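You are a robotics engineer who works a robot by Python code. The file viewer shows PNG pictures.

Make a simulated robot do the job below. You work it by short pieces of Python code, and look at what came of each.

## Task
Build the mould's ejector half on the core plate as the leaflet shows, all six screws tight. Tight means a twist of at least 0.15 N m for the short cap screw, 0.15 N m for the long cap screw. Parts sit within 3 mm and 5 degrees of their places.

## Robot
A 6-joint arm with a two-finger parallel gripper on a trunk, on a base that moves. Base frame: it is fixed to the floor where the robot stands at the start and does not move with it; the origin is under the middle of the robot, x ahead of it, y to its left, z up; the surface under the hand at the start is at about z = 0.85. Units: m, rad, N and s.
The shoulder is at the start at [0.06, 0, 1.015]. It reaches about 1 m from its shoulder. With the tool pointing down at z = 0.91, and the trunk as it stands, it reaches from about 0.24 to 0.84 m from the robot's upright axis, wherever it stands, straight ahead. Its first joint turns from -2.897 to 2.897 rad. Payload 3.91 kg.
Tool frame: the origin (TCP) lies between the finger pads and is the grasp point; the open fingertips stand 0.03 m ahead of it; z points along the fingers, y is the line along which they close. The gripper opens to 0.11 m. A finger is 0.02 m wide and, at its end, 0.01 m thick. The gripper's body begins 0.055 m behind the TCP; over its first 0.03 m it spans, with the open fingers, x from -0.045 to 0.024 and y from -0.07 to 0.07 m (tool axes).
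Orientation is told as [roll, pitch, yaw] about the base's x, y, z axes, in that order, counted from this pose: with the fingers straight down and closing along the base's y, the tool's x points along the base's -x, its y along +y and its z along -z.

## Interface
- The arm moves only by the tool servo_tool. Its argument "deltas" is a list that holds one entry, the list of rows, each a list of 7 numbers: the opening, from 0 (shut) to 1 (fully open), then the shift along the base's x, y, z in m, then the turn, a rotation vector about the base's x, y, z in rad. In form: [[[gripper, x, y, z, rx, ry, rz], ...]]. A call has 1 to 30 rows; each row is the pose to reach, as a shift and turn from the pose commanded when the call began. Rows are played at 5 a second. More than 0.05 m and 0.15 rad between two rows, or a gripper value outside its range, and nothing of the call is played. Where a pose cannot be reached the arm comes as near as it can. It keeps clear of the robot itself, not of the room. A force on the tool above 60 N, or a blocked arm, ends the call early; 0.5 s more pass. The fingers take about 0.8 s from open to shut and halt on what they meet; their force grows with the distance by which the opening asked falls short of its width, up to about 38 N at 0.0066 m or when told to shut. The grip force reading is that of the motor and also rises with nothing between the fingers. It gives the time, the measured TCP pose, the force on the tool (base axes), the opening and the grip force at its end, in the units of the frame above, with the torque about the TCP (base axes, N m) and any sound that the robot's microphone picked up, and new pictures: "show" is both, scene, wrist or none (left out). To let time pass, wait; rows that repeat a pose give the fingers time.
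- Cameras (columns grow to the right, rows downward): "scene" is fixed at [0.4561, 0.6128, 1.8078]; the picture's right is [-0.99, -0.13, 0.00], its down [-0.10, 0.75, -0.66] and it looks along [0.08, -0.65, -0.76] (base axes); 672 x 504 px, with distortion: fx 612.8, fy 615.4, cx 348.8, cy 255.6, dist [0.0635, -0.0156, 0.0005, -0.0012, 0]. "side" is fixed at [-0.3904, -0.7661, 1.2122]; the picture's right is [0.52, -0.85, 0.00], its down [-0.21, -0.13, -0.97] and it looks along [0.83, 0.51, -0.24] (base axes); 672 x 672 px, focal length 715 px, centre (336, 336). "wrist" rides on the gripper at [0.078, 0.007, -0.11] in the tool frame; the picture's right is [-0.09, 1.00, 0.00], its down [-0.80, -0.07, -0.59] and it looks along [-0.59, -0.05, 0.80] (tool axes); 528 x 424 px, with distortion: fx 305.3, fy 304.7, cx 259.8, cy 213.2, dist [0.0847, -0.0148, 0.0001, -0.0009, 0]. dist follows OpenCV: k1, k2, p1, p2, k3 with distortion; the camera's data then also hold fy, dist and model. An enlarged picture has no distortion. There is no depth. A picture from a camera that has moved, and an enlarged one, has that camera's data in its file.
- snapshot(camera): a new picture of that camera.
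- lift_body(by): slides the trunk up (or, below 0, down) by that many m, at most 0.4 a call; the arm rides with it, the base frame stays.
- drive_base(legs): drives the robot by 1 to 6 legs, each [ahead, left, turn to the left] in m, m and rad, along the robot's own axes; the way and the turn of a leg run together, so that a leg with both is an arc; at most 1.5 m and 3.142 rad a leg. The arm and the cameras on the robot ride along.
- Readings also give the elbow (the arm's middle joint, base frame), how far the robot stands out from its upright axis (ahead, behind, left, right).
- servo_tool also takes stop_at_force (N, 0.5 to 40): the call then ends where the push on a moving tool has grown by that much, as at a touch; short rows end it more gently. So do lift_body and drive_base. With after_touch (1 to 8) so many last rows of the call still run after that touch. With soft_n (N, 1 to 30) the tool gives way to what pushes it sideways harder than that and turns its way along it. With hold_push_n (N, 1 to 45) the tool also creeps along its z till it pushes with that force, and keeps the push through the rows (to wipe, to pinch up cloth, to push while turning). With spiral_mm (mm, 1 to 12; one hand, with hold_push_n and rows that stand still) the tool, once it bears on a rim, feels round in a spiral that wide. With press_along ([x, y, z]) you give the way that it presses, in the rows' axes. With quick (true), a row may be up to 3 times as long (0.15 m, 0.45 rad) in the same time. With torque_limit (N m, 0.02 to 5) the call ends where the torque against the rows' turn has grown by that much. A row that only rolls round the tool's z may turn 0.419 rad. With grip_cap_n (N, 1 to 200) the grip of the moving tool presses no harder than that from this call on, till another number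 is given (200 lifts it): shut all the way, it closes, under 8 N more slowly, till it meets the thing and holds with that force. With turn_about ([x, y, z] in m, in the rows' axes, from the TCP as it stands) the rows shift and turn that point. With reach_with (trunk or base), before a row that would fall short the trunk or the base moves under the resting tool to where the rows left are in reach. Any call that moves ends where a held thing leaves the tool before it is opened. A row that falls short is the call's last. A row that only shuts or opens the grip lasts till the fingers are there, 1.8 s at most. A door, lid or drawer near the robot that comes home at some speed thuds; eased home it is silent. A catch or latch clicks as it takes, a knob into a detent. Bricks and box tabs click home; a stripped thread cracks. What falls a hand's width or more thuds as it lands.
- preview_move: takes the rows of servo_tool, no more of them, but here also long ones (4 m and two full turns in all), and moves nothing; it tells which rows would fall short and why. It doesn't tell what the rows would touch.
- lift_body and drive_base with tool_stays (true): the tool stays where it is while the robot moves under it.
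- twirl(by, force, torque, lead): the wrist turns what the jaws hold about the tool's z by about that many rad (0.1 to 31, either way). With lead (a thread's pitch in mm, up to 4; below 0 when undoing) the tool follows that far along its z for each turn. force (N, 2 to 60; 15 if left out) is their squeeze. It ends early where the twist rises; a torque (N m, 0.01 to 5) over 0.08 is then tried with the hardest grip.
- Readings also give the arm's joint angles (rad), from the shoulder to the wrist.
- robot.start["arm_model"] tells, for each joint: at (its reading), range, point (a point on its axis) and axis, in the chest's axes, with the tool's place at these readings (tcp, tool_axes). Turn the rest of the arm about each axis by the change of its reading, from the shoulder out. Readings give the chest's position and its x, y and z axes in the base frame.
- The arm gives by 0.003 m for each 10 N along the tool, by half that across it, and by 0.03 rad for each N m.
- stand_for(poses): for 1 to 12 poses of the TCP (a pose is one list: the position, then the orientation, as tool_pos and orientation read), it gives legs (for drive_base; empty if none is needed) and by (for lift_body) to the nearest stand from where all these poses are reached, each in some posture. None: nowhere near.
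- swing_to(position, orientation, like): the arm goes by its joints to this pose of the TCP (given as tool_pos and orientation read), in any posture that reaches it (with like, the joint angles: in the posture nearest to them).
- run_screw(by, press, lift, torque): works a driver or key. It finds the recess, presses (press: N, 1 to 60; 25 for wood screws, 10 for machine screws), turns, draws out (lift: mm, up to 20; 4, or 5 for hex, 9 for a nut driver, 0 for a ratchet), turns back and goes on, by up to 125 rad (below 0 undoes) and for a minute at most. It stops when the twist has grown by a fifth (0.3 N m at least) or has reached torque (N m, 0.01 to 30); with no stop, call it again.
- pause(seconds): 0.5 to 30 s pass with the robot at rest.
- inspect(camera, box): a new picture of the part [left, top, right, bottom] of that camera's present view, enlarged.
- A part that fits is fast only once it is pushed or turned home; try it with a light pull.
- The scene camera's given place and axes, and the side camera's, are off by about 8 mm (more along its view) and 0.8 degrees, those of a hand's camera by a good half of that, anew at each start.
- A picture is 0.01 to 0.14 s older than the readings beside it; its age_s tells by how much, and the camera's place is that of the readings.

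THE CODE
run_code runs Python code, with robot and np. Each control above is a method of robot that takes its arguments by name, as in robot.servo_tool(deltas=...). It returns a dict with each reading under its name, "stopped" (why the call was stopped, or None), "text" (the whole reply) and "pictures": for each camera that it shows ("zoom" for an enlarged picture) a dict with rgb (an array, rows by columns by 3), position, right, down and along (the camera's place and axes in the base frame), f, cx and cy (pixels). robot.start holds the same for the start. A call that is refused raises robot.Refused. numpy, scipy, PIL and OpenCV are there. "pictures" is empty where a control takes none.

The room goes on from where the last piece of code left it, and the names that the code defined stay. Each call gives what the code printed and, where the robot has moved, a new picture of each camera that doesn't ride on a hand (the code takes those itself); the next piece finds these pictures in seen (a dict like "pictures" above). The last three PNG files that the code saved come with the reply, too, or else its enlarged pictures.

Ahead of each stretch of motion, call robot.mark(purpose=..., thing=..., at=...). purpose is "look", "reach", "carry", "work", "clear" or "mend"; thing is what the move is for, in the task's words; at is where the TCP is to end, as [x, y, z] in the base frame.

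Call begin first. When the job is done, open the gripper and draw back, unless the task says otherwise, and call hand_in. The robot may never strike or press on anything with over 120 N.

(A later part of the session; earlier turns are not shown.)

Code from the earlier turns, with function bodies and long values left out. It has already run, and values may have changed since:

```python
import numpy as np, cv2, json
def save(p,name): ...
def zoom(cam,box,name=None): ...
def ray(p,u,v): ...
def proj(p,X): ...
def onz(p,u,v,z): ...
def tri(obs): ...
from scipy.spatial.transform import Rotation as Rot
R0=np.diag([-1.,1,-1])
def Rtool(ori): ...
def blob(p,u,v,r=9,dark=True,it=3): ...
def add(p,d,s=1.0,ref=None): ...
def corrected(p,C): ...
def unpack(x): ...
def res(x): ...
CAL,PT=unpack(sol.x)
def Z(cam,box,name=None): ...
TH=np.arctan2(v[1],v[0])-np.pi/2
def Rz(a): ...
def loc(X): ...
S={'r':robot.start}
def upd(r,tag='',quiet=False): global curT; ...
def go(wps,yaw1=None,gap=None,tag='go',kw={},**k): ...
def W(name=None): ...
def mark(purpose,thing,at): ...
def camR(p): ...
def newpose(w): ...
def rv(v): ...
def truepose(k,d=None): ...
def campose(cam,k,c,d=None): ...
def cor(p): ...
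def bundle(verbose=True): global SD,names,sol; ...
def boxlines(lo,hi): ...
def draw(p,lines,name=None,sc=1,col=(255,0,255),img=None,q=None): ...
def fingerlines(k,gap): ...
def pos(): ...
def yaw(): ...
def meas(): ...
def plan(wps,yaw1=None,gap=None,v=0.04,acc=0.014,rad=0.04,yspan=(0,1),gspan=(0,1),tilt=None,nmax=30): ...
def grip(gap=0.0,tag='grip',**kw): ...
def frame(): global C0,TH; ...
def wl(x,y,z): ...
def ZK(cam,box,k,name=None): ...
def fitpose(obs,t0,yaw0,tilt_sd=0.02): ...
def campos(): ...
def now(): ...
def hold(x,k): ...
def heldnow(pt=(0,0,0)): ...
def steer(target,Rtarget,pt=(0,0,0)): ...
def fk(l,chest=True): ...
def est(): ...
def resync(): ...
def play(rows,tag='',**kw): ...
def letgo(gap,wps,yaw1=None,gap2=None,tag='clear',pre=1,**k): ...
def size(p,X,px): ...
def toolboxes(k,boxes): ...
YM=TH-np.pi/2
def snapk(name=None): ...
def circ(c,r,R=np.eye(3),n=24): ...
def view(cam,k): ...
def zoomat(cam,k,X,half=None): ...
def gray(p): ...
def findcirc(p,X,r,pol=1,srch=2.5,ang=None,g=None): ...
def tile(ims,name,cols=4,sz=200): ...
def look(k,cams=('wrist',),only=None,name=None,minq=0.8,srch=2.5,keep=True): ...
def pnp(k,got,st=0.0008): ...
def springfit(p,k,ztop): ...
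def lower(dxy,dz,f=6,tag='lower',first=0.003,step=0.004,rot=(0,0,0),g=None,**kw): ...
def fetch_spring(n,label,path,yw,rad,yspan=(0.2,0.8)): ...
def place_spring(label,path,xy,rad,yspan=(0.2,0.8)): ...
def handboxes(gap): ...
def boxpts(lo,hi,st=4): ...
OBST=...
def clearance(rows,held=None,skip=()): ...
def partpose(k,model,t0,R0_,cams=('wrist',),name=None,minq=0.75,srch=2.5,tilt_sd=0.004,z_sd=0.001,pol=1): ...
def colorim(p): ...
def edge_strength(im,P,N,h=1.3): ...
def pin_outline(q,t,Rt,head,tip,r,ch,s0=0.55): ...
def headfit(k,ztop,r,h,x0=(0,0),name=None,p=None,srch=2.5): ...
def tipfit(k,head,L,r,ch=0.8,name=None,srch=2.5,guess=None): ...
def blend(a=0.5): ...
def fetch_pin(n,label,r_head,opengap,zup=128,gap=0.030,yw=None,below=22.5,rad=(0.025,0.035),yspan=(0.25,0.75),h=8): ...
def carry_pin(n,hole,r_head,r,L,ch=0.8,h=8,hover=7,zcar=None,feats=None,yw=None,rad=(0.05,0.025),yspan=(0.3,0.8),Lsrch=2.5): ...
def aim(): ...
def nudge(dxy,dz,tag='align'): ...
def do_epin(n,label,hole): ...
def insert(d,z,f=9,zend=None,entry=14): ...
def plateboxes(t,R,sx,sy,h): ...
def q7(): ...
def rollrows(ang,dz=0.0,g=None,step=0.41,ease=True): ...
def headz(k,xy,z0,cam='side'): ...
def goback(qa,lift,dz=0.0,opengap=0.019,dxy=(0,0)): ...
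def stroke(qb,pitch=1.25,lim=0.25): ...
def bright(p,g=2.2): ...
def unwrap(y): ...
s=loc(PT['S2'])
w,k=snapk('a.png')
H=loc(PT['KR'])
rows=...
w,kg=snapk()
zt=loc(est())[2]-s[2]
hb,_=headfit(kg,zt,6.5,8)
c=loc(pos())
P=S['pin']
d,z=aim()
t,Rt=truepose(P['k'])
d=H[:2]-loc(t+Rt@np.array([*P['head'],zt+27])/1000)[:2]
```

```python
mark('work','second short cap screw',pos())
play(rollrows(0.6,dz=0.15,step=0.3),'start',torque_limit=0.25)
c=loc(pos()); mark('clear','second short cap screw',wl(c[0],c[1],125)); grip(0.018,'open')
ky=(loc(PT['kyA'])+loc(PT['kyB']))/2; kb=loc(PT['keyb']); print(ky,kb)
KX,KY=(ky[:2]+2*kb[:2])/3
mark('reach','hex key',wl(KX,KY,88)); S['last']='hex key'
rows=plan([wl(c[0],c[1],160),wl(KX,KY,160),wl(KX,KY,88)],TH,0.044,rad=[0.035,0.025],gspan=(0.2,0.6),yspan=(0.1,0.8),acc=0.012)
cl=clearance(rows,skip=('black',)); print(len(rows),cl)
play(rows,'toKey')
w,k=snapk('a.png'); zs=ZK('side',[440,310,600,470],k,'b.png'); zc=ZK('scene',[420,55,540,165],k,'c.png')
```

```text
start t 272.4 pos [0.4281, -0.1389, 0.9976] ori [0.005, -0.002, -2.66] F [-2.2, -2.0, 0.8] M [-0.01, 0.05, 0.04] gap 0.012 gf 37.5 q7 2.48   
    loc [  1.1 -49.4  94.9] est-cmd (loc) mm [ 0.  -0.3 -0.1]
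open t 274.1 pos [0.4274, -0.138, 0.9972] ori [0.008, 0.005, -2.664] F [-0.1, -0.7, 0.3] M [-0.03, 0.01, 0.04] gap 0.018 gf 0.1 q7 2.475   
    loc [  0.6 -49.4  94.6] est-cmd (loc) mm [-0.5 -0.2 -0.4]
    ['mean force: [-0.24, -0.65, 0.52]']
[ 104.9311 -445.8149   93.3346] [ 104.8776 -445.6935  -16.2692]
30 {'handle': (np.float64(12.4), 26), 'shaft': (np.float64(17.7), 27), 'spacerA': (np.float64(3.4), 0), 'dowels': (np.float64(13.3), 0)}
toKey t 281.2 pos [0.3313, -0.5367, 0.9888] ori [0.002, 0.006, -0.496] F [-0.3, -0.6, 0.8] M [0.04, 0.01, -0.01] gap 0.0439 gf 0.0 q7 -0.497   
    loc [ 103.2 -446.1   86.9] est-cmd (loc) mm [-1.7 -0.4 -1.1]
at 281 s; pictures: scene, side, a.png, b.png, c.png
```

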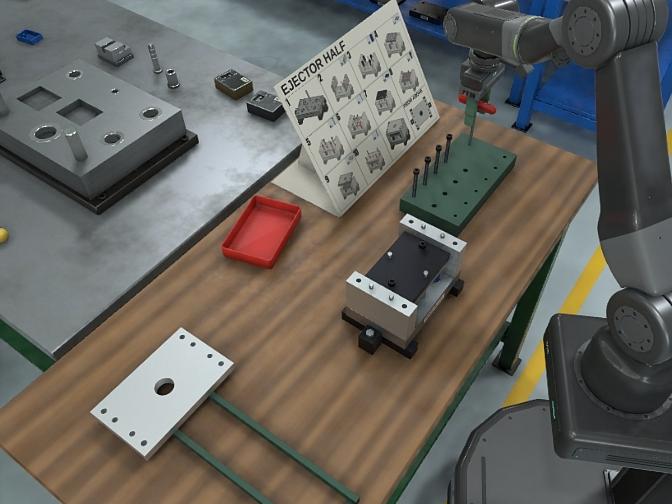

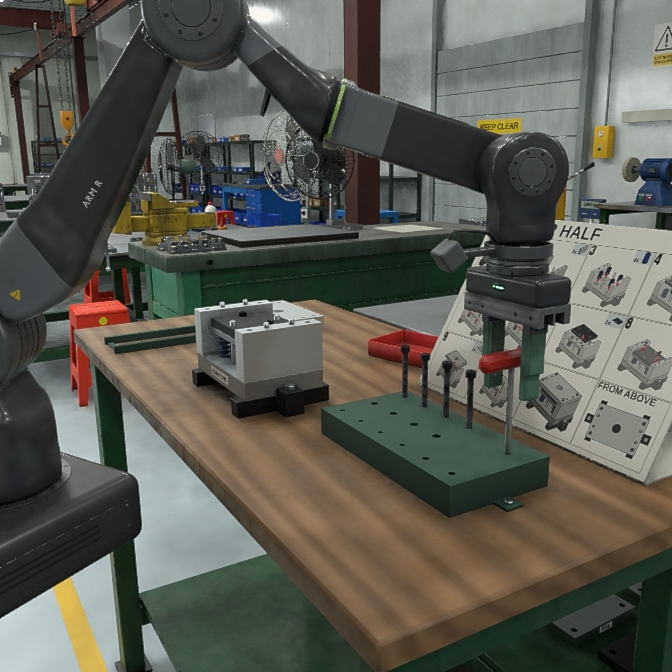

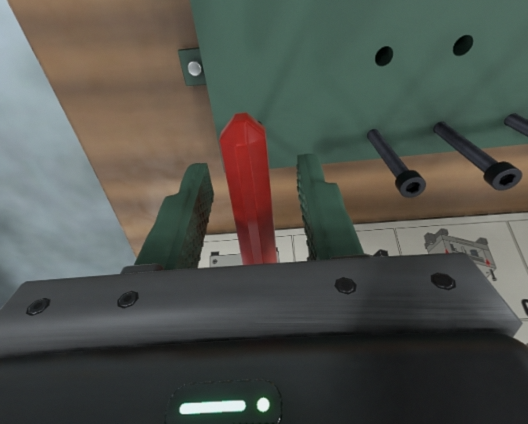

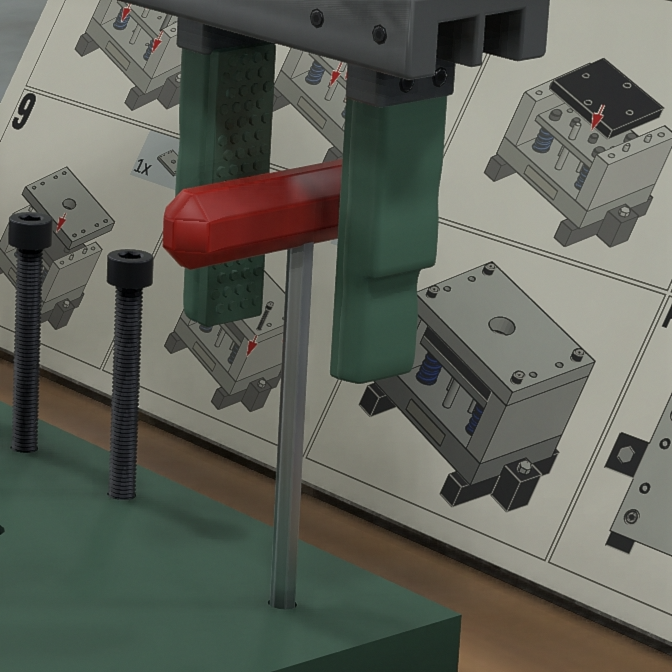

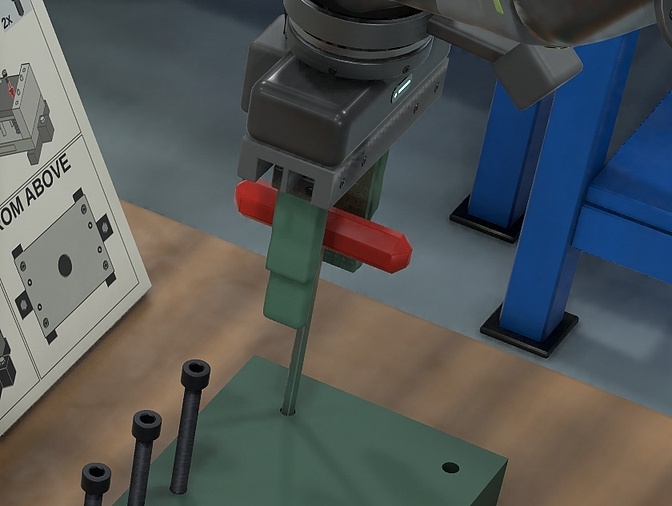

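```python
def toolpt(k,X): t,Rt=truepose(k); return t+Rt@X
q=cor(zs)
for n,uv in(('b3',(316.5,18)),('b4',(379,34))):
    e=np.array(blob(zs,*uv,12))-proj(q,toolpt(k,PT[n])); print(n,e,e/ (q['f']/np.dot(toolpt(k,PT[n])-q['position'],q['along'])/1000))
gotL=[]
for n in('L3','L4'):
    p=zoomat('wrist',k,PT[n],44); uv,sh,s_,rr,fr,px=findcirc(p,PT[n],3.6,1); print(n,sh,s_,rr,fr); gotL.append((p,n,uv[0],uv[1],1.5))
t,Rt=pnp(k,gotL); print(Rot.from_matrix(Rz(TH).T@Rt@R0.T).as_rotvec())
ax=[(t+Rt@[0,0,-0.01],t+Rt@[0,0,0.104])]
draw(zs,ax+fingerlines(k,0.044)[:24],'b.png',1.5); _=draw(zc,ax+fingerlines(k,0.044)[:24],'c.png',1.5)
```

```text
b3 [ 2.4861 -0.4829] [ 0.6001 -0.1166]
b4 [ 2.6703 -0.4271] [ 0.6291 -0.1006]
L3 [ 0.4874 -0.6901] 4.0510115486490506 3.2 0.8333333333333334
L4 [0.2498 0.1722] 4.195967336575333 3.8 0.9791666666666666
  tcp by sight [ 103.24 -446.32   86.65] by readings [ 103.18 -446.14   86.93] res [-0.4  2.4  0.3 -2.2]
[ 0.0009  0.0045 -0.0048]
at 281 s; pictures: b.png, c.png
```

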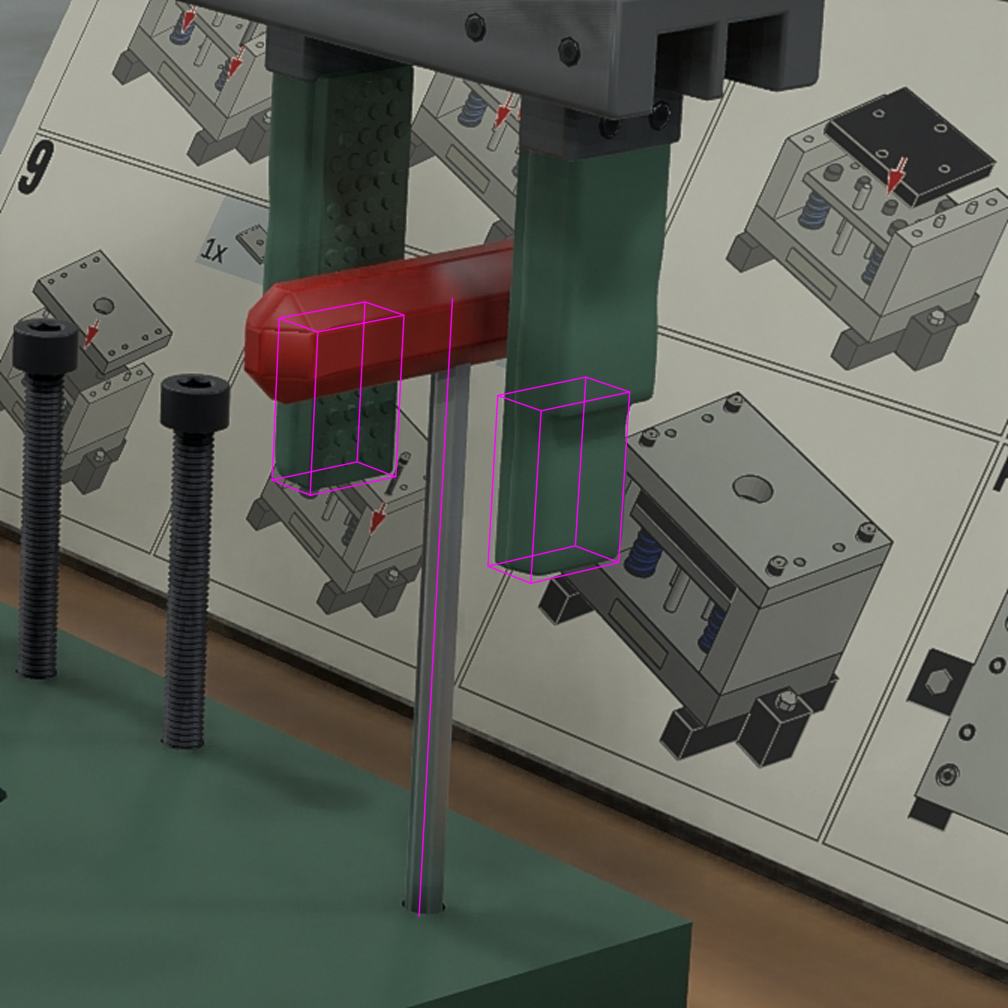

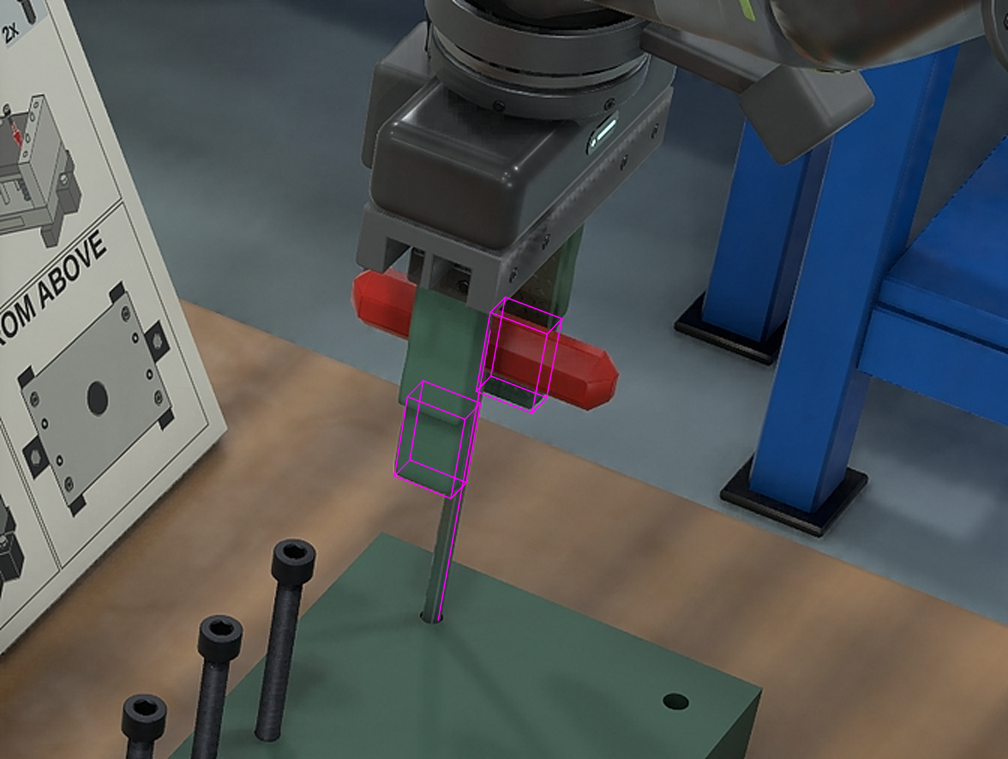

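```python
d=Rz(TH)@np.array([1.2,0.4,0])/1000
play([[0.028/0.11,*d,0,0,0.003],[0,*d,0,0,0.003],[0,*d,0,0,0.003],[0,*d,0,0,0.003]],'grip')
KEYHOME=(pos(),S['Rc'].copy(),est()); blend(0.5)
H=loc(PT['KR']); c=loc(pos()); mark('carry','hex key',wl(H[0],H[1],215))
go([wl(c[0],c[1],240),wl(H[0],H[1],240),wl(H[0],H[1],222)],TH,rad=[0.06,0.015],acc=0.011,tag='carry')
w,k=snapk('a.png'); got=look(k,minq=0.85,only=['AF','AB','BF','BB','gF','gB']); t,Rt=pnp(k,got)
zs=ZK('side',[215,235,327,347],k); zc=ZK('scene',[370,170,482,270],k)
ax=[(t+Rt@[0,0,0],t+Rt@[0,0,0.134])]+circ(wl(H[0],H[1],73.2),6.5)
draw(zs,ax,'b.png',1.5); _=draw(zc,ax,'c.png',1.5)
```

```text
grip t 282.5 pos [0.332, -0.5365, 0.9892] ori [-0.002, 0.003, -0.489] F [0.0, -0.1, -0.8] M [0.02, -0.02, 0.0] gap 0.0149 gf 37.8 q7 -0.499   
    loc [ 103.9 -445.5   87.2] est-cmd (loc) mm [-2.2 -0.1 -0.8]
    ['mean force: [0.15, 0.2, -0.13]']
carry t 287.0 pos [0.4268, -0.1408, 1.1233] ori [-0.005, 0.003, -0.491] F [-0.6, -0.2, -0.8] M [0.03, 0.01, 0.0] gap 0.0149 gf 37.7 q7 0.295   
    loc [  0.5 -51.2 221.2] est-cmd (loc) mm [ 0.2 -0.9 -0.8]
   wrist AF [0.45 0.32] s 10.1 r 4.50 fr 1.00
   wrist BF [-0.08  0.03] s 11.6 r 4.50 fr 1.00
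   wrist BB [ 0.11 -0.29] s 11.5 r 4.50 fr 1.00
   wrist gF [0.03 0.09] s 10.2 r 3.85 fr 1.00
   wrist gB [ 0.27 -0.01] s 9.5 r 3.95 fr 1.00
  tcp by sight [  0.56 -51.38 221.68] by readings [  0.51 -51.18 221.2 ] res [-0.5 -0.5 -0.  -0.  -0.   0.7  0.6  0.1 -0.2 -0.2]
at 287 s; pictures: scene, side, a.png, b.png, c.png
```

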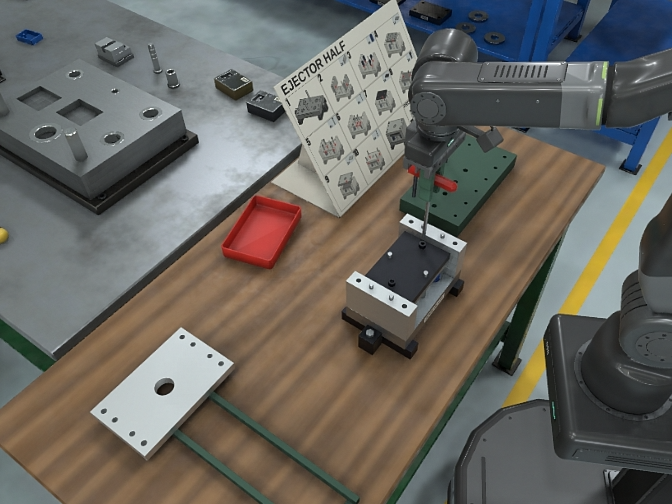

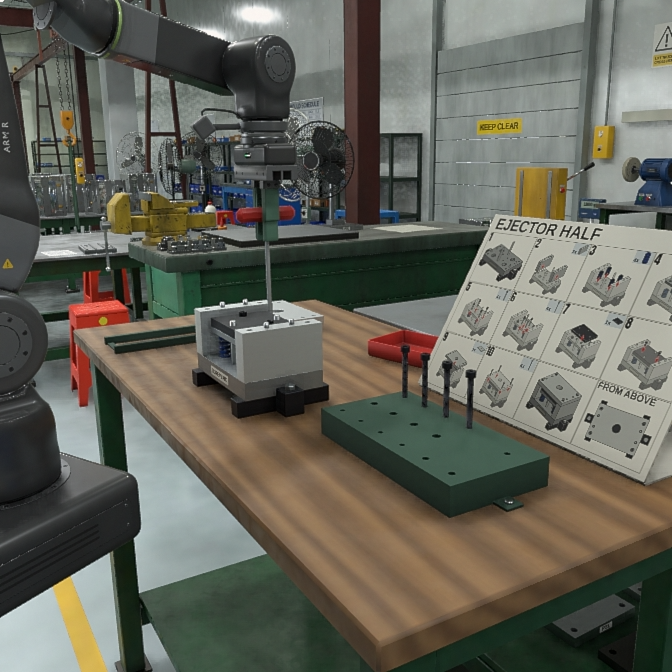

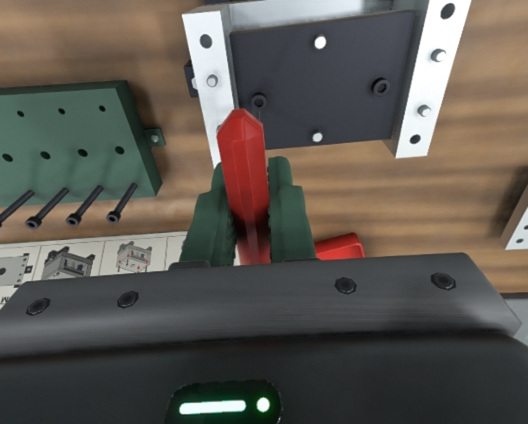

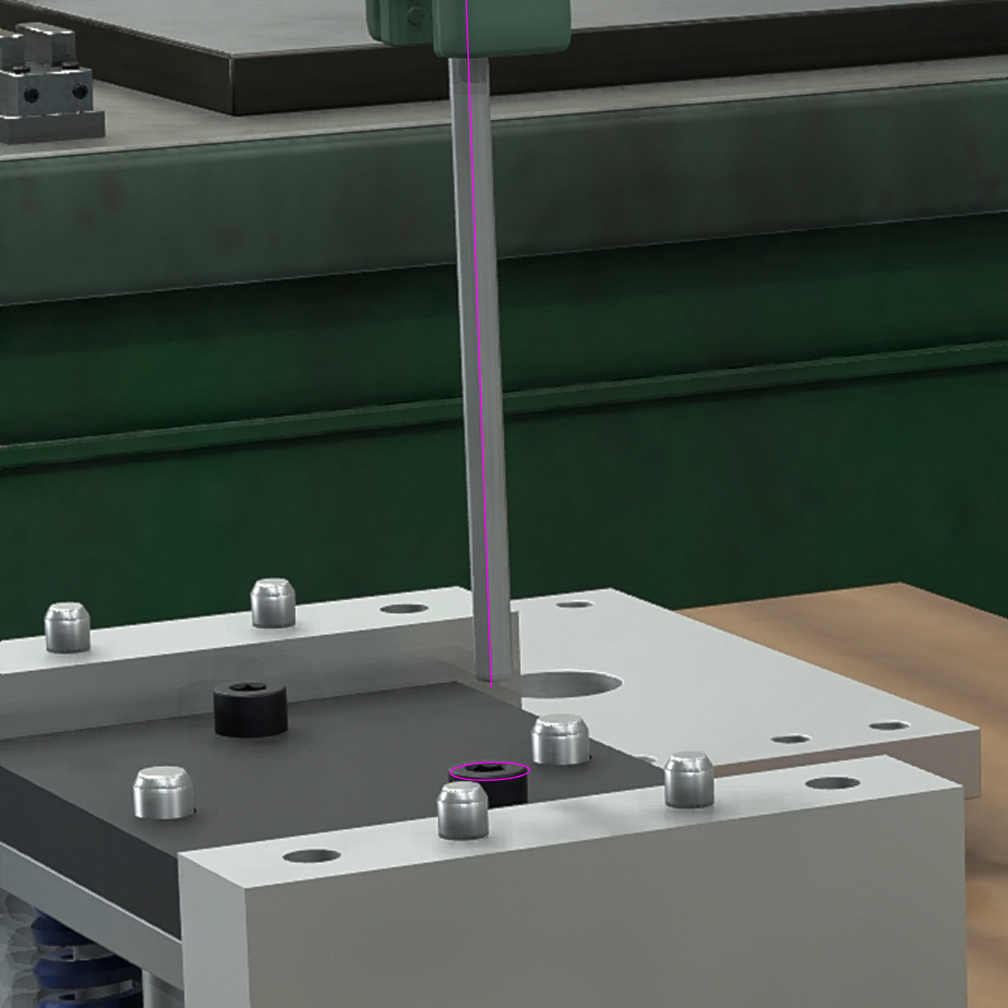

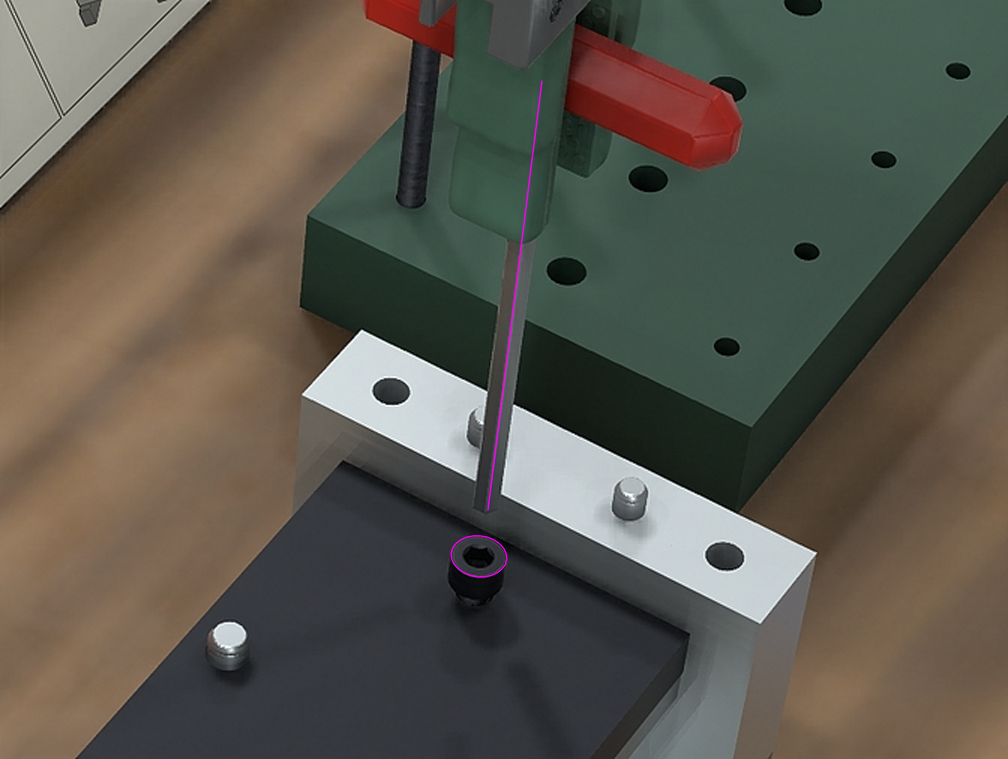

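```python
KT=np.array([-0.55,0,133.2])
tip=loc(t+Rt@KT/1000); print(tip)
mark('work','second short cap screw',wl(H[0],H[1],69.2+133-4))
nudge((H[:2]-tip[:2])*0.8,tip[2]-73.3-5.5)
w,k=snapk(); got=look(k,minq=0.85,only=['AF','AB','BF','BB','gF','gB']); t,Rt=pnp(k,got); tip=loc(t+Rt@KT/1000); print(tip,H)
if np.linalg.norm(tip[:2]-H[:2])<1.8:
    r=robot.run_screw(by=40,press=10,lift=5,torque=0.35); upd(r,'run'); print(r['text']); resync()
w,k=snapk('a.png'); zs=ZK('side',[215,235,327,347],k,'b.png'); zc=ZK('scene',[370,170,482,270],k,'c.png')
```

```text
[  0.874  -51.9665  88.4806]
align t 288.0 pos [0.4264, -0.1394, 1.1127] ori [-0.005, 0.003, -0.489] F [0.4, 0.0, -1.4] M [0.01, 0.02, 0.0] gap 0.0149 gf 38.1 q7 0.298   
    loc [ -0.1 -50.1 210.9] est-cmd (loc) mm [ 0.1 -1.1 -1.4]
   wrist AF [-0.31 -0.43] s 10.7 r 4.55 fr 1.00
   wrist BF [-0.22 -0.58] s 11.2 r 4.55 fr 1.00
   wrist BB [-0.31 -0.7 ] s 10.6 r 4.50 fr 1.00
   wrist gF [-0.38 -0.62] s 10.2 r 3.90 fr 1.00
   wrist gB [-0.28 -0.51] s 9.3 r 4.00 fr 1.00
  tcp by sight [  0.23 -49.87 211.29] by readings [ -0.07 -50.07 210.95] res [-0.1 -0.5 -0.4 -0.1  0.2  0.6  0.5  0.4 -0.  -0.2]
[  0.3567 -50.603   78.0897] [  0.2896 -50.2899  61.2   ]
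run t 344.1 pos [0.427, -0.1386, 1.1078] ori [0.0, -0.001, -2.564] F [0.5, 0.3, -0.9] M [0.01, -0.04, 0.0] gap 0.0149 gf 37.7 q7 2.37   
clock: 344.1
tool_pos: [0.427, -0.1386, 1.1078]
orientation: [0.0, -0.001, -2.564]
contact_force: [0.5, 0.3, -0.9]
moment: [0.01, -0.04, 0.0]
finger_gap: 0.0149
finger_force: 37.7
joint angles: [0.192, 0.227, 0.0, 1.578, 0.0, 1.335, 2.37]
elbow: [0.1078, -0.0084, 1.4478]
trunk travel left (down, up): [-0.43, 0.11]
robot x, y, heading: [-0.0006, -0.0002, -0.002]
stands out: [0.523, 0.28, 0.28, 0.28]
chest position: [0.0001, -0.0003, 1.0149]
chest axes: [[1.0, 0.0, -0.0004], [0.0, 1.0, 0.0003], [0.0004, -0.0003, 1.0]]
turned: 10.367
at 344 s; pictures: scene, side, a.png, b.png, c.png
```

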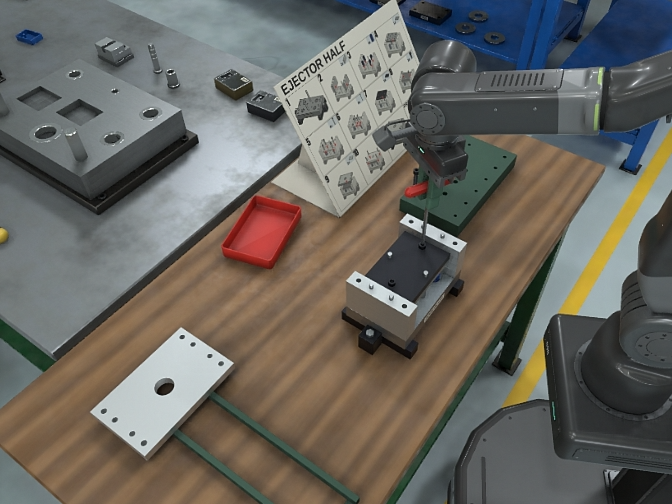

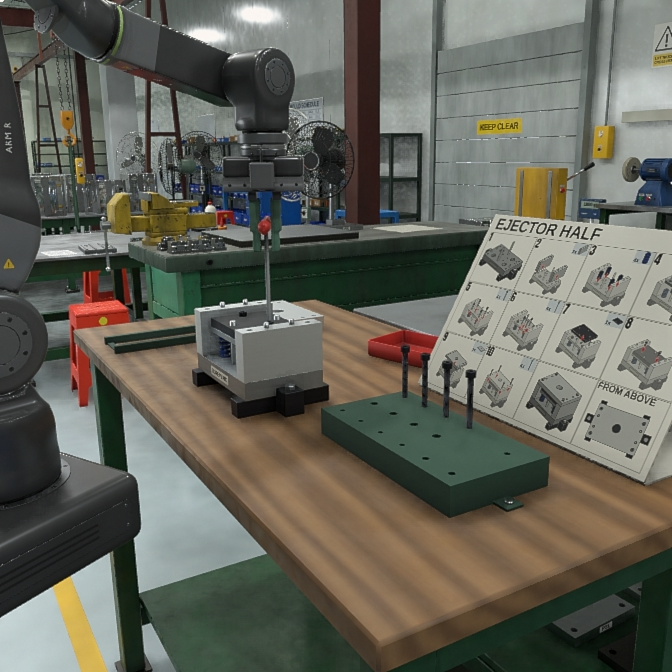

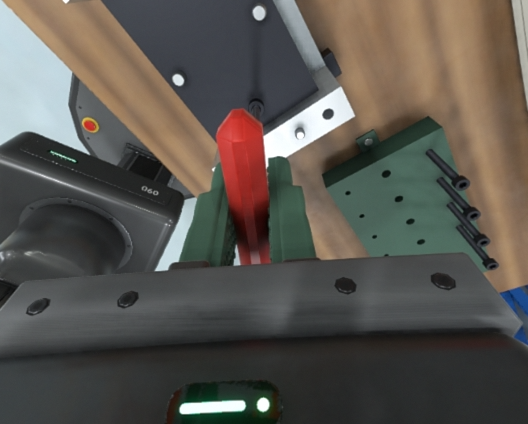

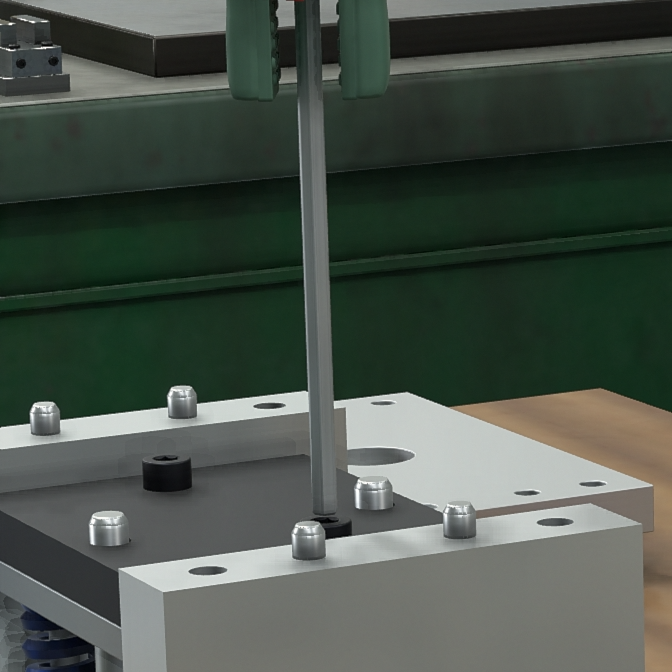

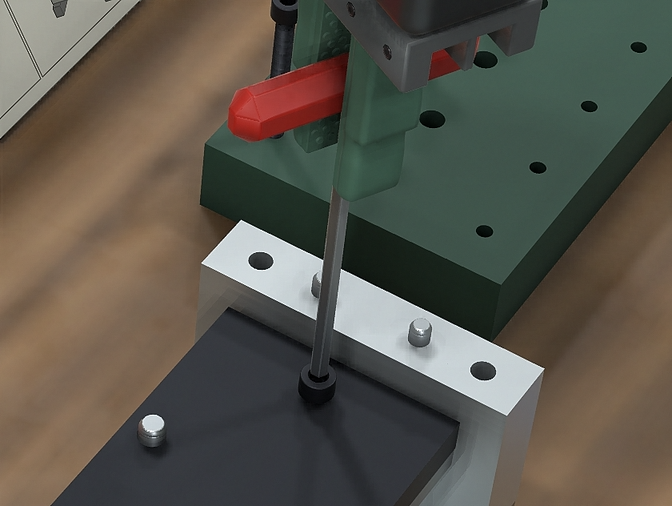

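```python
got=look(k,minq=0.85,only=['AF','AB','BF','BB','gF','gB']); t,Rt=pnp(k,got); tip=loc(t+Rt@KT/1000); print(tip,H)
def keyrows(ang,dz=0.0,dxy=(0,0),step=0.41):
    """roll about the key's own axis"""
    ax=S['Rc'][:,2]; n=int(np.ceil(abs(ang)/step)); o=S['Rc']@np.array([KT[0],KT[1],0])/1000; d=Rz(TH)@np.array([dxy[0],dxy[1],-dz])/1000
    return [[0,*(o-rv(ax*ang*i/n)@o+d*i/n),*(ax*ang*i/n)] for i in range(1,n+1)]
mark('work','second short cap screw',wl(H[0],H[1],69.2+133-4))
play(keyrows(-5*np.pi/3,dz=-0.8,dxy=(H[:2]-tip[:2])*0.7),'wind back')
w,k=snapk(); got=look(k,minq=0.85,only=['AF','AB','BF','BB','gF','gB']); t,Rt=pnp(k,got); tip=loc(t+Rt@KT/1000); print(tip,H)
zs=ZK('side',[215,235,327,347],k,'a.png'); zc=ZK('scene',[370,170,482,270],k,'b.png')
r=lower((H[:2]-tip[:2])*0.8,tip[2]-71.4+6,f=6,first=0.001,step=0.003)
w,k=snapk(); zs=ZK('side',[215,235,327,347],k,'c.png')
```

```text
wrist AB [-0.65  0.09] s 10.9 r 4.50 fr 1.00
   wrist gF [-0.28  0.47] s 9.5 r 3.95 fr 1.00
   wrist gB [-0.65  0.45] s 9.1 r 3.90 fr 1.00
  tcp by sight [  0.51 -49.19 206.  ] by readings [  0.14 -49.22 205.78] res [ 0.2  0.4 -0.5 -0.3  0.5 -0.1]
[  0.0073 -49.7283  72.8005] [  0.2896 -50.2899  61.2   ]
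wind back t 347.2 pos [0.4284, -0.1409, 1.1085] ori [-0.004, 0.002, 2.67] F [0.0, 0.4, -0.9] M [0.02, -0.01, 0.0] gap 0.0149 gf 37.5 q7 -2.869   
    loc [  1.7 -51.  206.4] est-cmd (loc) mm [ 1.1 -0.9 -0.2]
   wrist AF [ 0.03 -0.39] s 10.8 r 4.50 fr 1.00
   wrist AB [ 0.25 -0.15] s 10.4 r 4.50 fr 1.00
   wrist BF [ 0.24 -0.61] s 11.7 r 4.50 fr 1.00
   wrist BB [ 0.64 -0.44] s 11.2 r 4.50 fr 1.00
   wrist gF [ 0.26 -0.55] s 10.4 r 3.95 fr 1.00
   wrist gB [ 0.34 -0.35] s 11.0 r 3.85 fr 1.00
  tcp by sight [  1.63 -50.86 207.11] by readings [  1.73 -50.96 206.41] res [ 0.3 -0.  -0.4 -0.4  0.7  0.1 -0.7  0.1 -0.   0.4  0.1  0.1]
[  1.3715 -50.3192  73.9071] [  0.2896 -50.2899  61.2   ]
lower t 348.4 pos [0.425, -0.14, 1.1013] ori [-0.01, 0.005, 2.671] F [1.0, 1.7, 4.4] M [0.12, -0.12, 0.0] gap 0.0149 gf 37.9 q7 -2.875   
    loc [ -0.5 -51.5 199.5] est-cmd (loc) mm [-0.3 -1.4  1.4]
at 348 s; pictures: scene, side, a.png, b.png, c.png
```

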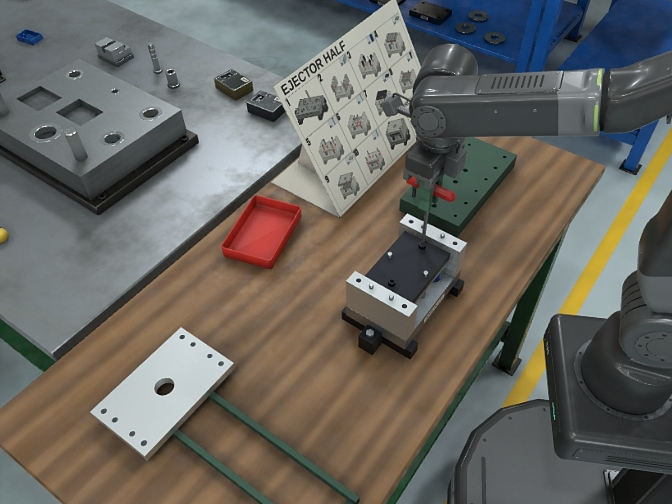

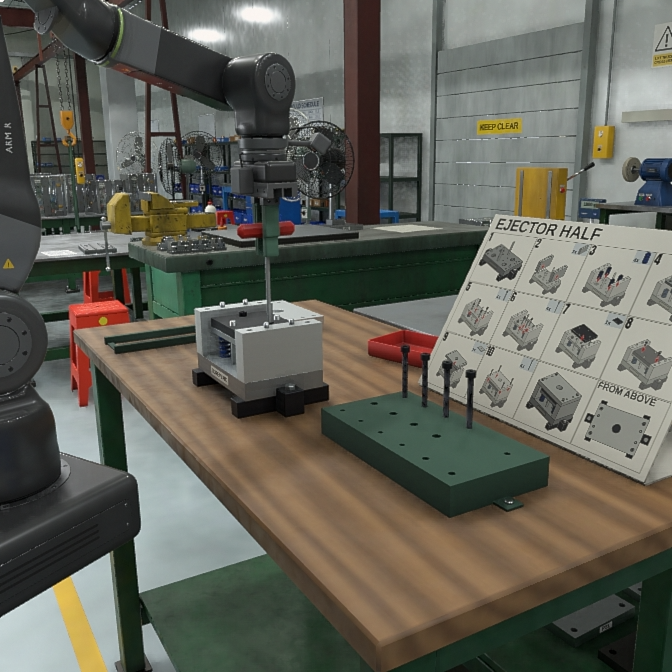

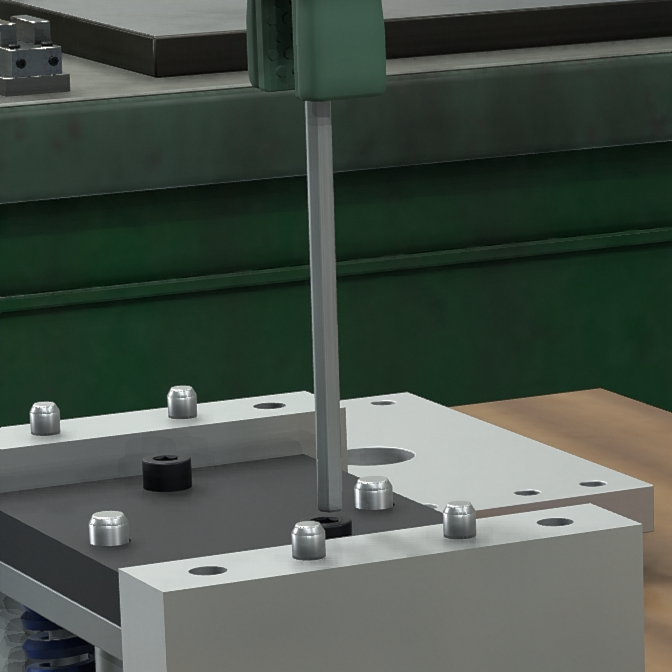

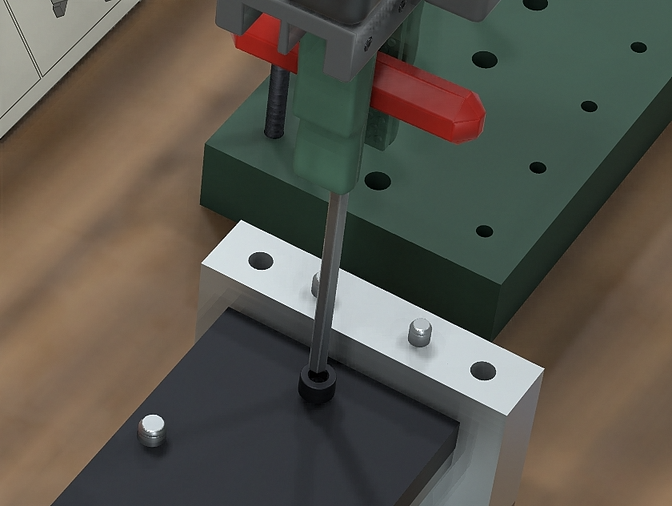

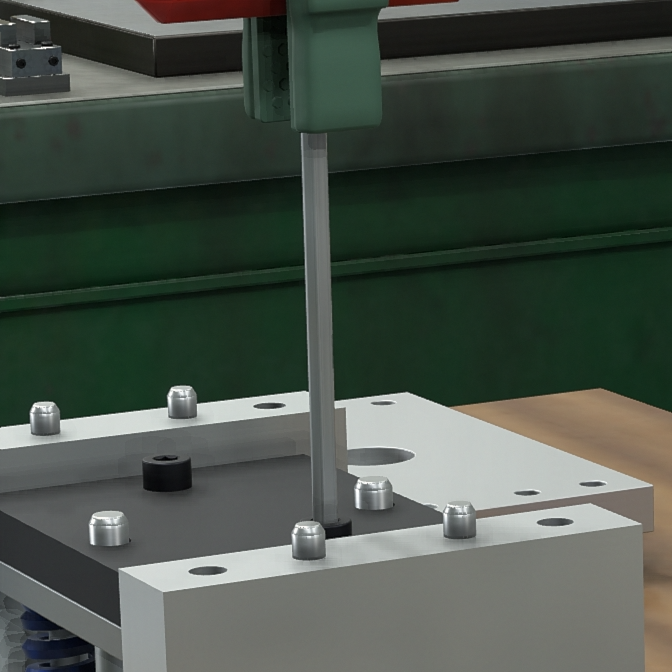

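```python
FE=['AF','AB','BF','BB','gF','gB']
def keytip(quiet=True):
    import io,contextlib
    with contextlib.redirect_stdout(io.StringIO()):
        w,k=snapk(); got=look(k,minq=0.85,only=FE); t,Rt=pnp(k,got)
    S['k']=k; tip=loc(t+Rt@KT/1000); print('   key tip',np.round(tip,2),len(got)); return tip
def keyturn(ang,step=0.41,lim=0.3):
    r=play(keyrows(ang,dz=ang/2/np.pi*1.25,step=step),'turn',torque_limit=lim); return r
def keyback(H,ztop,nflat=5):
    up=[[0,0,0,0.0045,0,0,0],[0,0,0,0.009,0,0,0]]
    rows=[[r[0],r[1],r[2],r[3]+0.009,*r[4:]] for r in keyrows(-nflat*np.pi/3-0.02)]
    play(up+rows,'wind back'); tip=keytip()
    r=lower((H[:2]-tip[:2])*0.7,tip[2]-ztop+6,f=6,first=0.001,step=0.003,tag='enter')
    depth=ztop-(loc(est())[2]-KT[2]); print('   depth',depth); return depth
r=keyturn(2.80-q7())
if not r['stopped']:
    dep=keyback(H,70.3)
zs=ZK('side',[215,235,327,347],S['k'],'a.png')
```

```text
turn t 351.7 pos [0.427, -0.1389, 1.1007] ori [0.0, 0.007, -3.001] F [1.2, 0.4, 2.7] M [-0.02, -0.08, 0.0] gap 0.0149 gf 37.5 q7 2.806   
    loc [ -0.2 -49.8 198.6] est-cmd (loc) mm [ 0.1 -0.1  1.7]
wind back t 355.2 pos [0.4262, -0.1385, 1.1076] ori [0.003, 0.005, 2.248] F [-0.7, 0.2, -0.6] M [0.0, 0.03, -0.01] gap 0.0149 gf 38.2 q7 -2.438   
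    loc [ -0.8 -50.  205.7] est-cmd (loc) mm [-0.5  0.2 -0.2]
   key tip [ -0.51 -50.23  72.95] 5
enter t 356.3 pos [0.4279, -0.1389, 1.1005] ori [0.002, 0.002, 2.249] F [-0.3, 0.5, 1.4] M [0.12, 0.05, -0.01] gap 0.0149 gf 37.8 q7 -2.44   
    loc [  0.6 -49.4 198.5] est-cmd (loc) mm [0.3 0.9 1.2]
   depth 5.0023624394174675
at 356 s; pictures: scene, side, a.png
```

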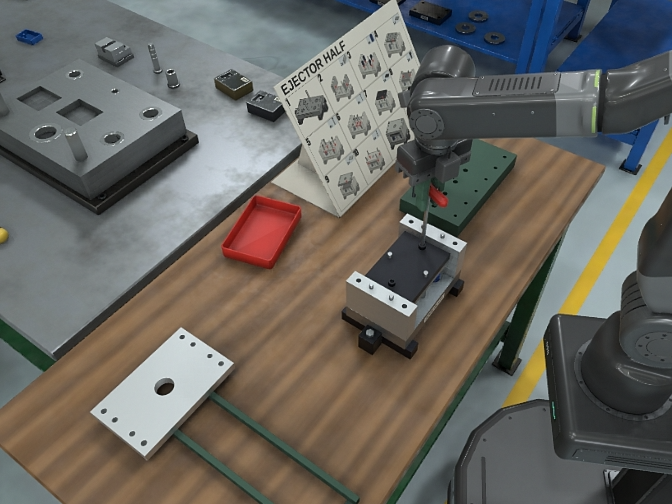

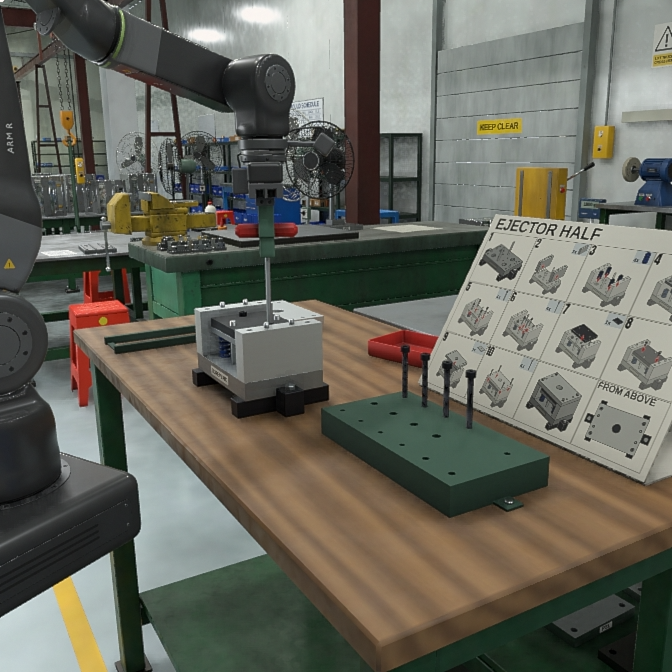

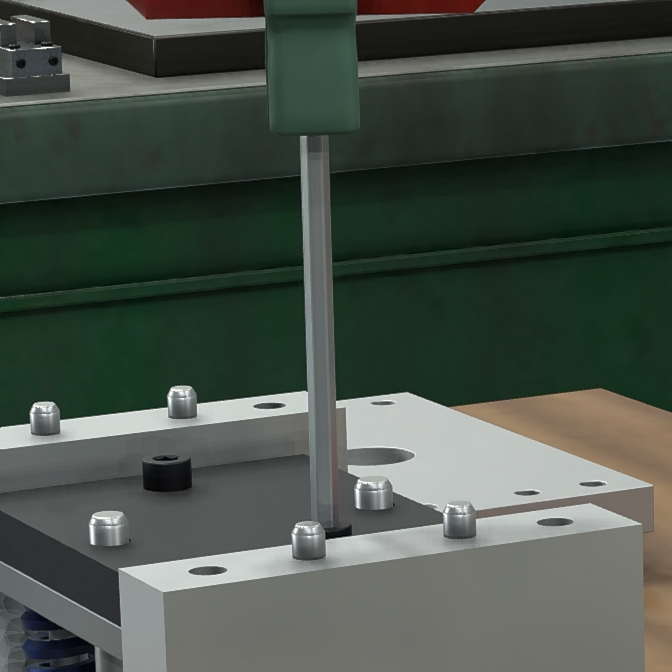

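```python
def keyturn2(fast,slow,lim=0.3,sstep=0.14):
    ax=S['Rc'][:,2]; o=S['Rc']@np.array([KT[0],KT[1],0])/1000
    nf=int(np.ceil(fast/0.41)); ns=int(np.ceil(slow/sstep))
    A=np.r_[fast*np.arange(1,nf+1)/max(nf,1),fast+slow*np.arange(1,ns+1)/max(ns,1)]
    return play([[0,*(o-rv(ax*a)@o-[0,0,a/2/np.pi*0.00125]),*(ax*a)] for a in A],'turn',torque_limit=lim)
r=keyturn2(3.7,2.8-q7()-3.7)
if not r['stopped']:
    dep=keyback(H,69.5)
    if dep>3: r=keyturn2(0,4.1)
zs=ZK('side',[215,235,327,347],S['k'],'a.png')
```

```text
turn t 360.9 pos [0.4261, -0.1403, 1.0993] ori [-0.005, 0.011, -2.99] F [1.0, -0.2, 0.2] M [0.02, -0.13, 0.02] gap 0.0149 gf 38.2 q7 2.787   
    loc [ -0.1 -50.9 197.2] est-cmd (loc) mm [-0.3 -1.2  0.9]
wind back t 364.3 pos [0.427, -0.1414, 1.107] ori [-0.001, 0.0, 2.268] F [0.3, 0.0, -1.0] M [0.01, 0.01, 0.0] gap 0.0149 gf 37.7 q7 -2.466   
    loc [  0.6 -51.9 205.2] est-cmd (loc) mm [ 0.3 -1.6 -0. ]
   key tip [  0.28 -51.37  72.82] 5
enter t 365.4 pos [0.4272, -0.1393, 1.0993] ori [-0.001, 0.002, 2.268] F [0.9, 0.0, 1.9] M [-0.04, -0.06, 0.0] gap 0.0149 gf 38.1 q7 -2.461   
    loc [  0.3 -50.1 197.5] est-cmd (loc) mm [ 0.  -0.5  1.5]
   depth 5.220640260755147
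turn t 372.2 pos [0.427, -0.1389, 1.0989] ori [0.0, 0.002, -1.008] F [0.0, -0.7, -0.5] M [-0.01, 0.03, 0.04] gap 0.0149 gf 37.2 q7 0.812 STOP stopped in row 25: the torque grew by the amount asked; the commanded pose is now the measured one 
    loc [ -0.2 -49.8 196.9] est-cmd (loc) mm [ 0.1 -1.   1.8]
at 372 s; pictures: scene, side, a.png
```

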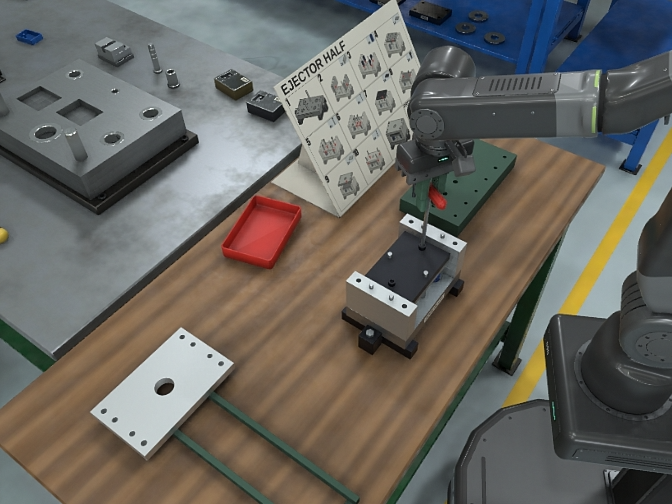

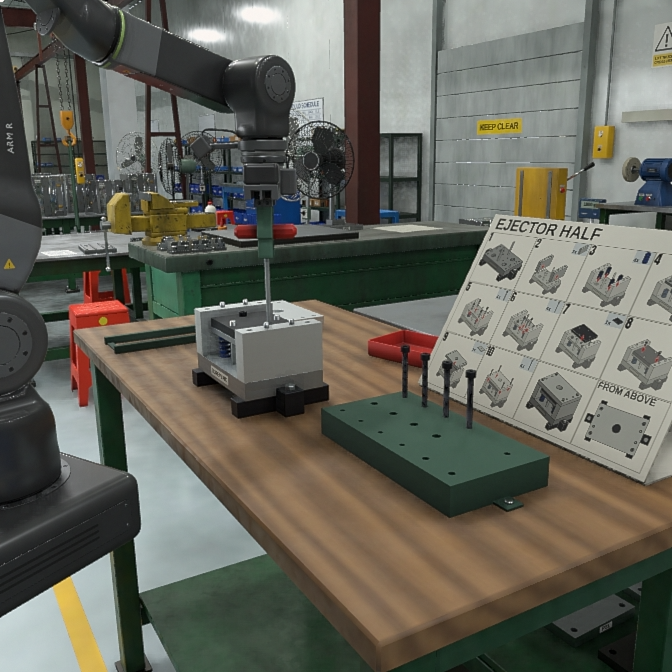

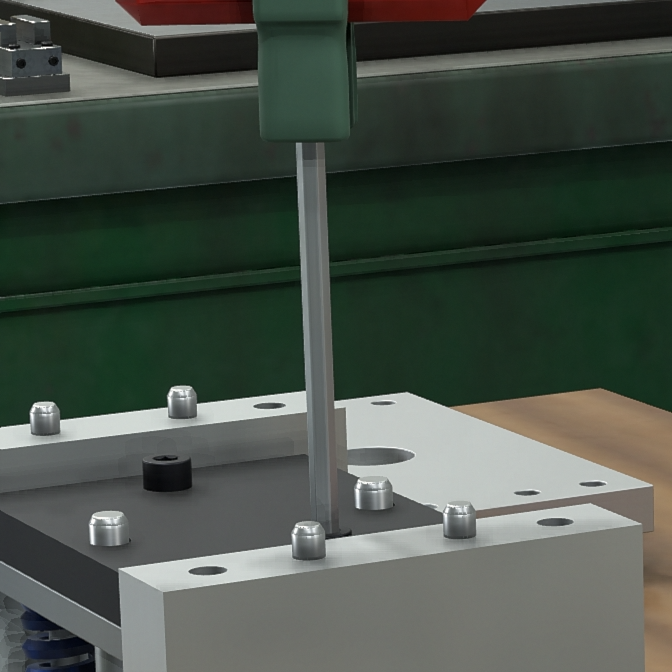

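```python
r=keyturn2(0,0.06,lim=0.35,sstep=0.015)
```

```text
turn t 373.2 pos [0.4262, -0.1373, 1.0987] ori [0.004, 0.0, -1.057] F [1.0, 1.5, -2.2] M [0.09, 0.0, 0.34] gap 0.0149 gf 37.8 q7 0.864   
    loc [ -1.1 -49.2 196.8] est-cmd (loc) mm [-0.9  0.6 -0.1]
at 373 s; pictures: scene, side
```

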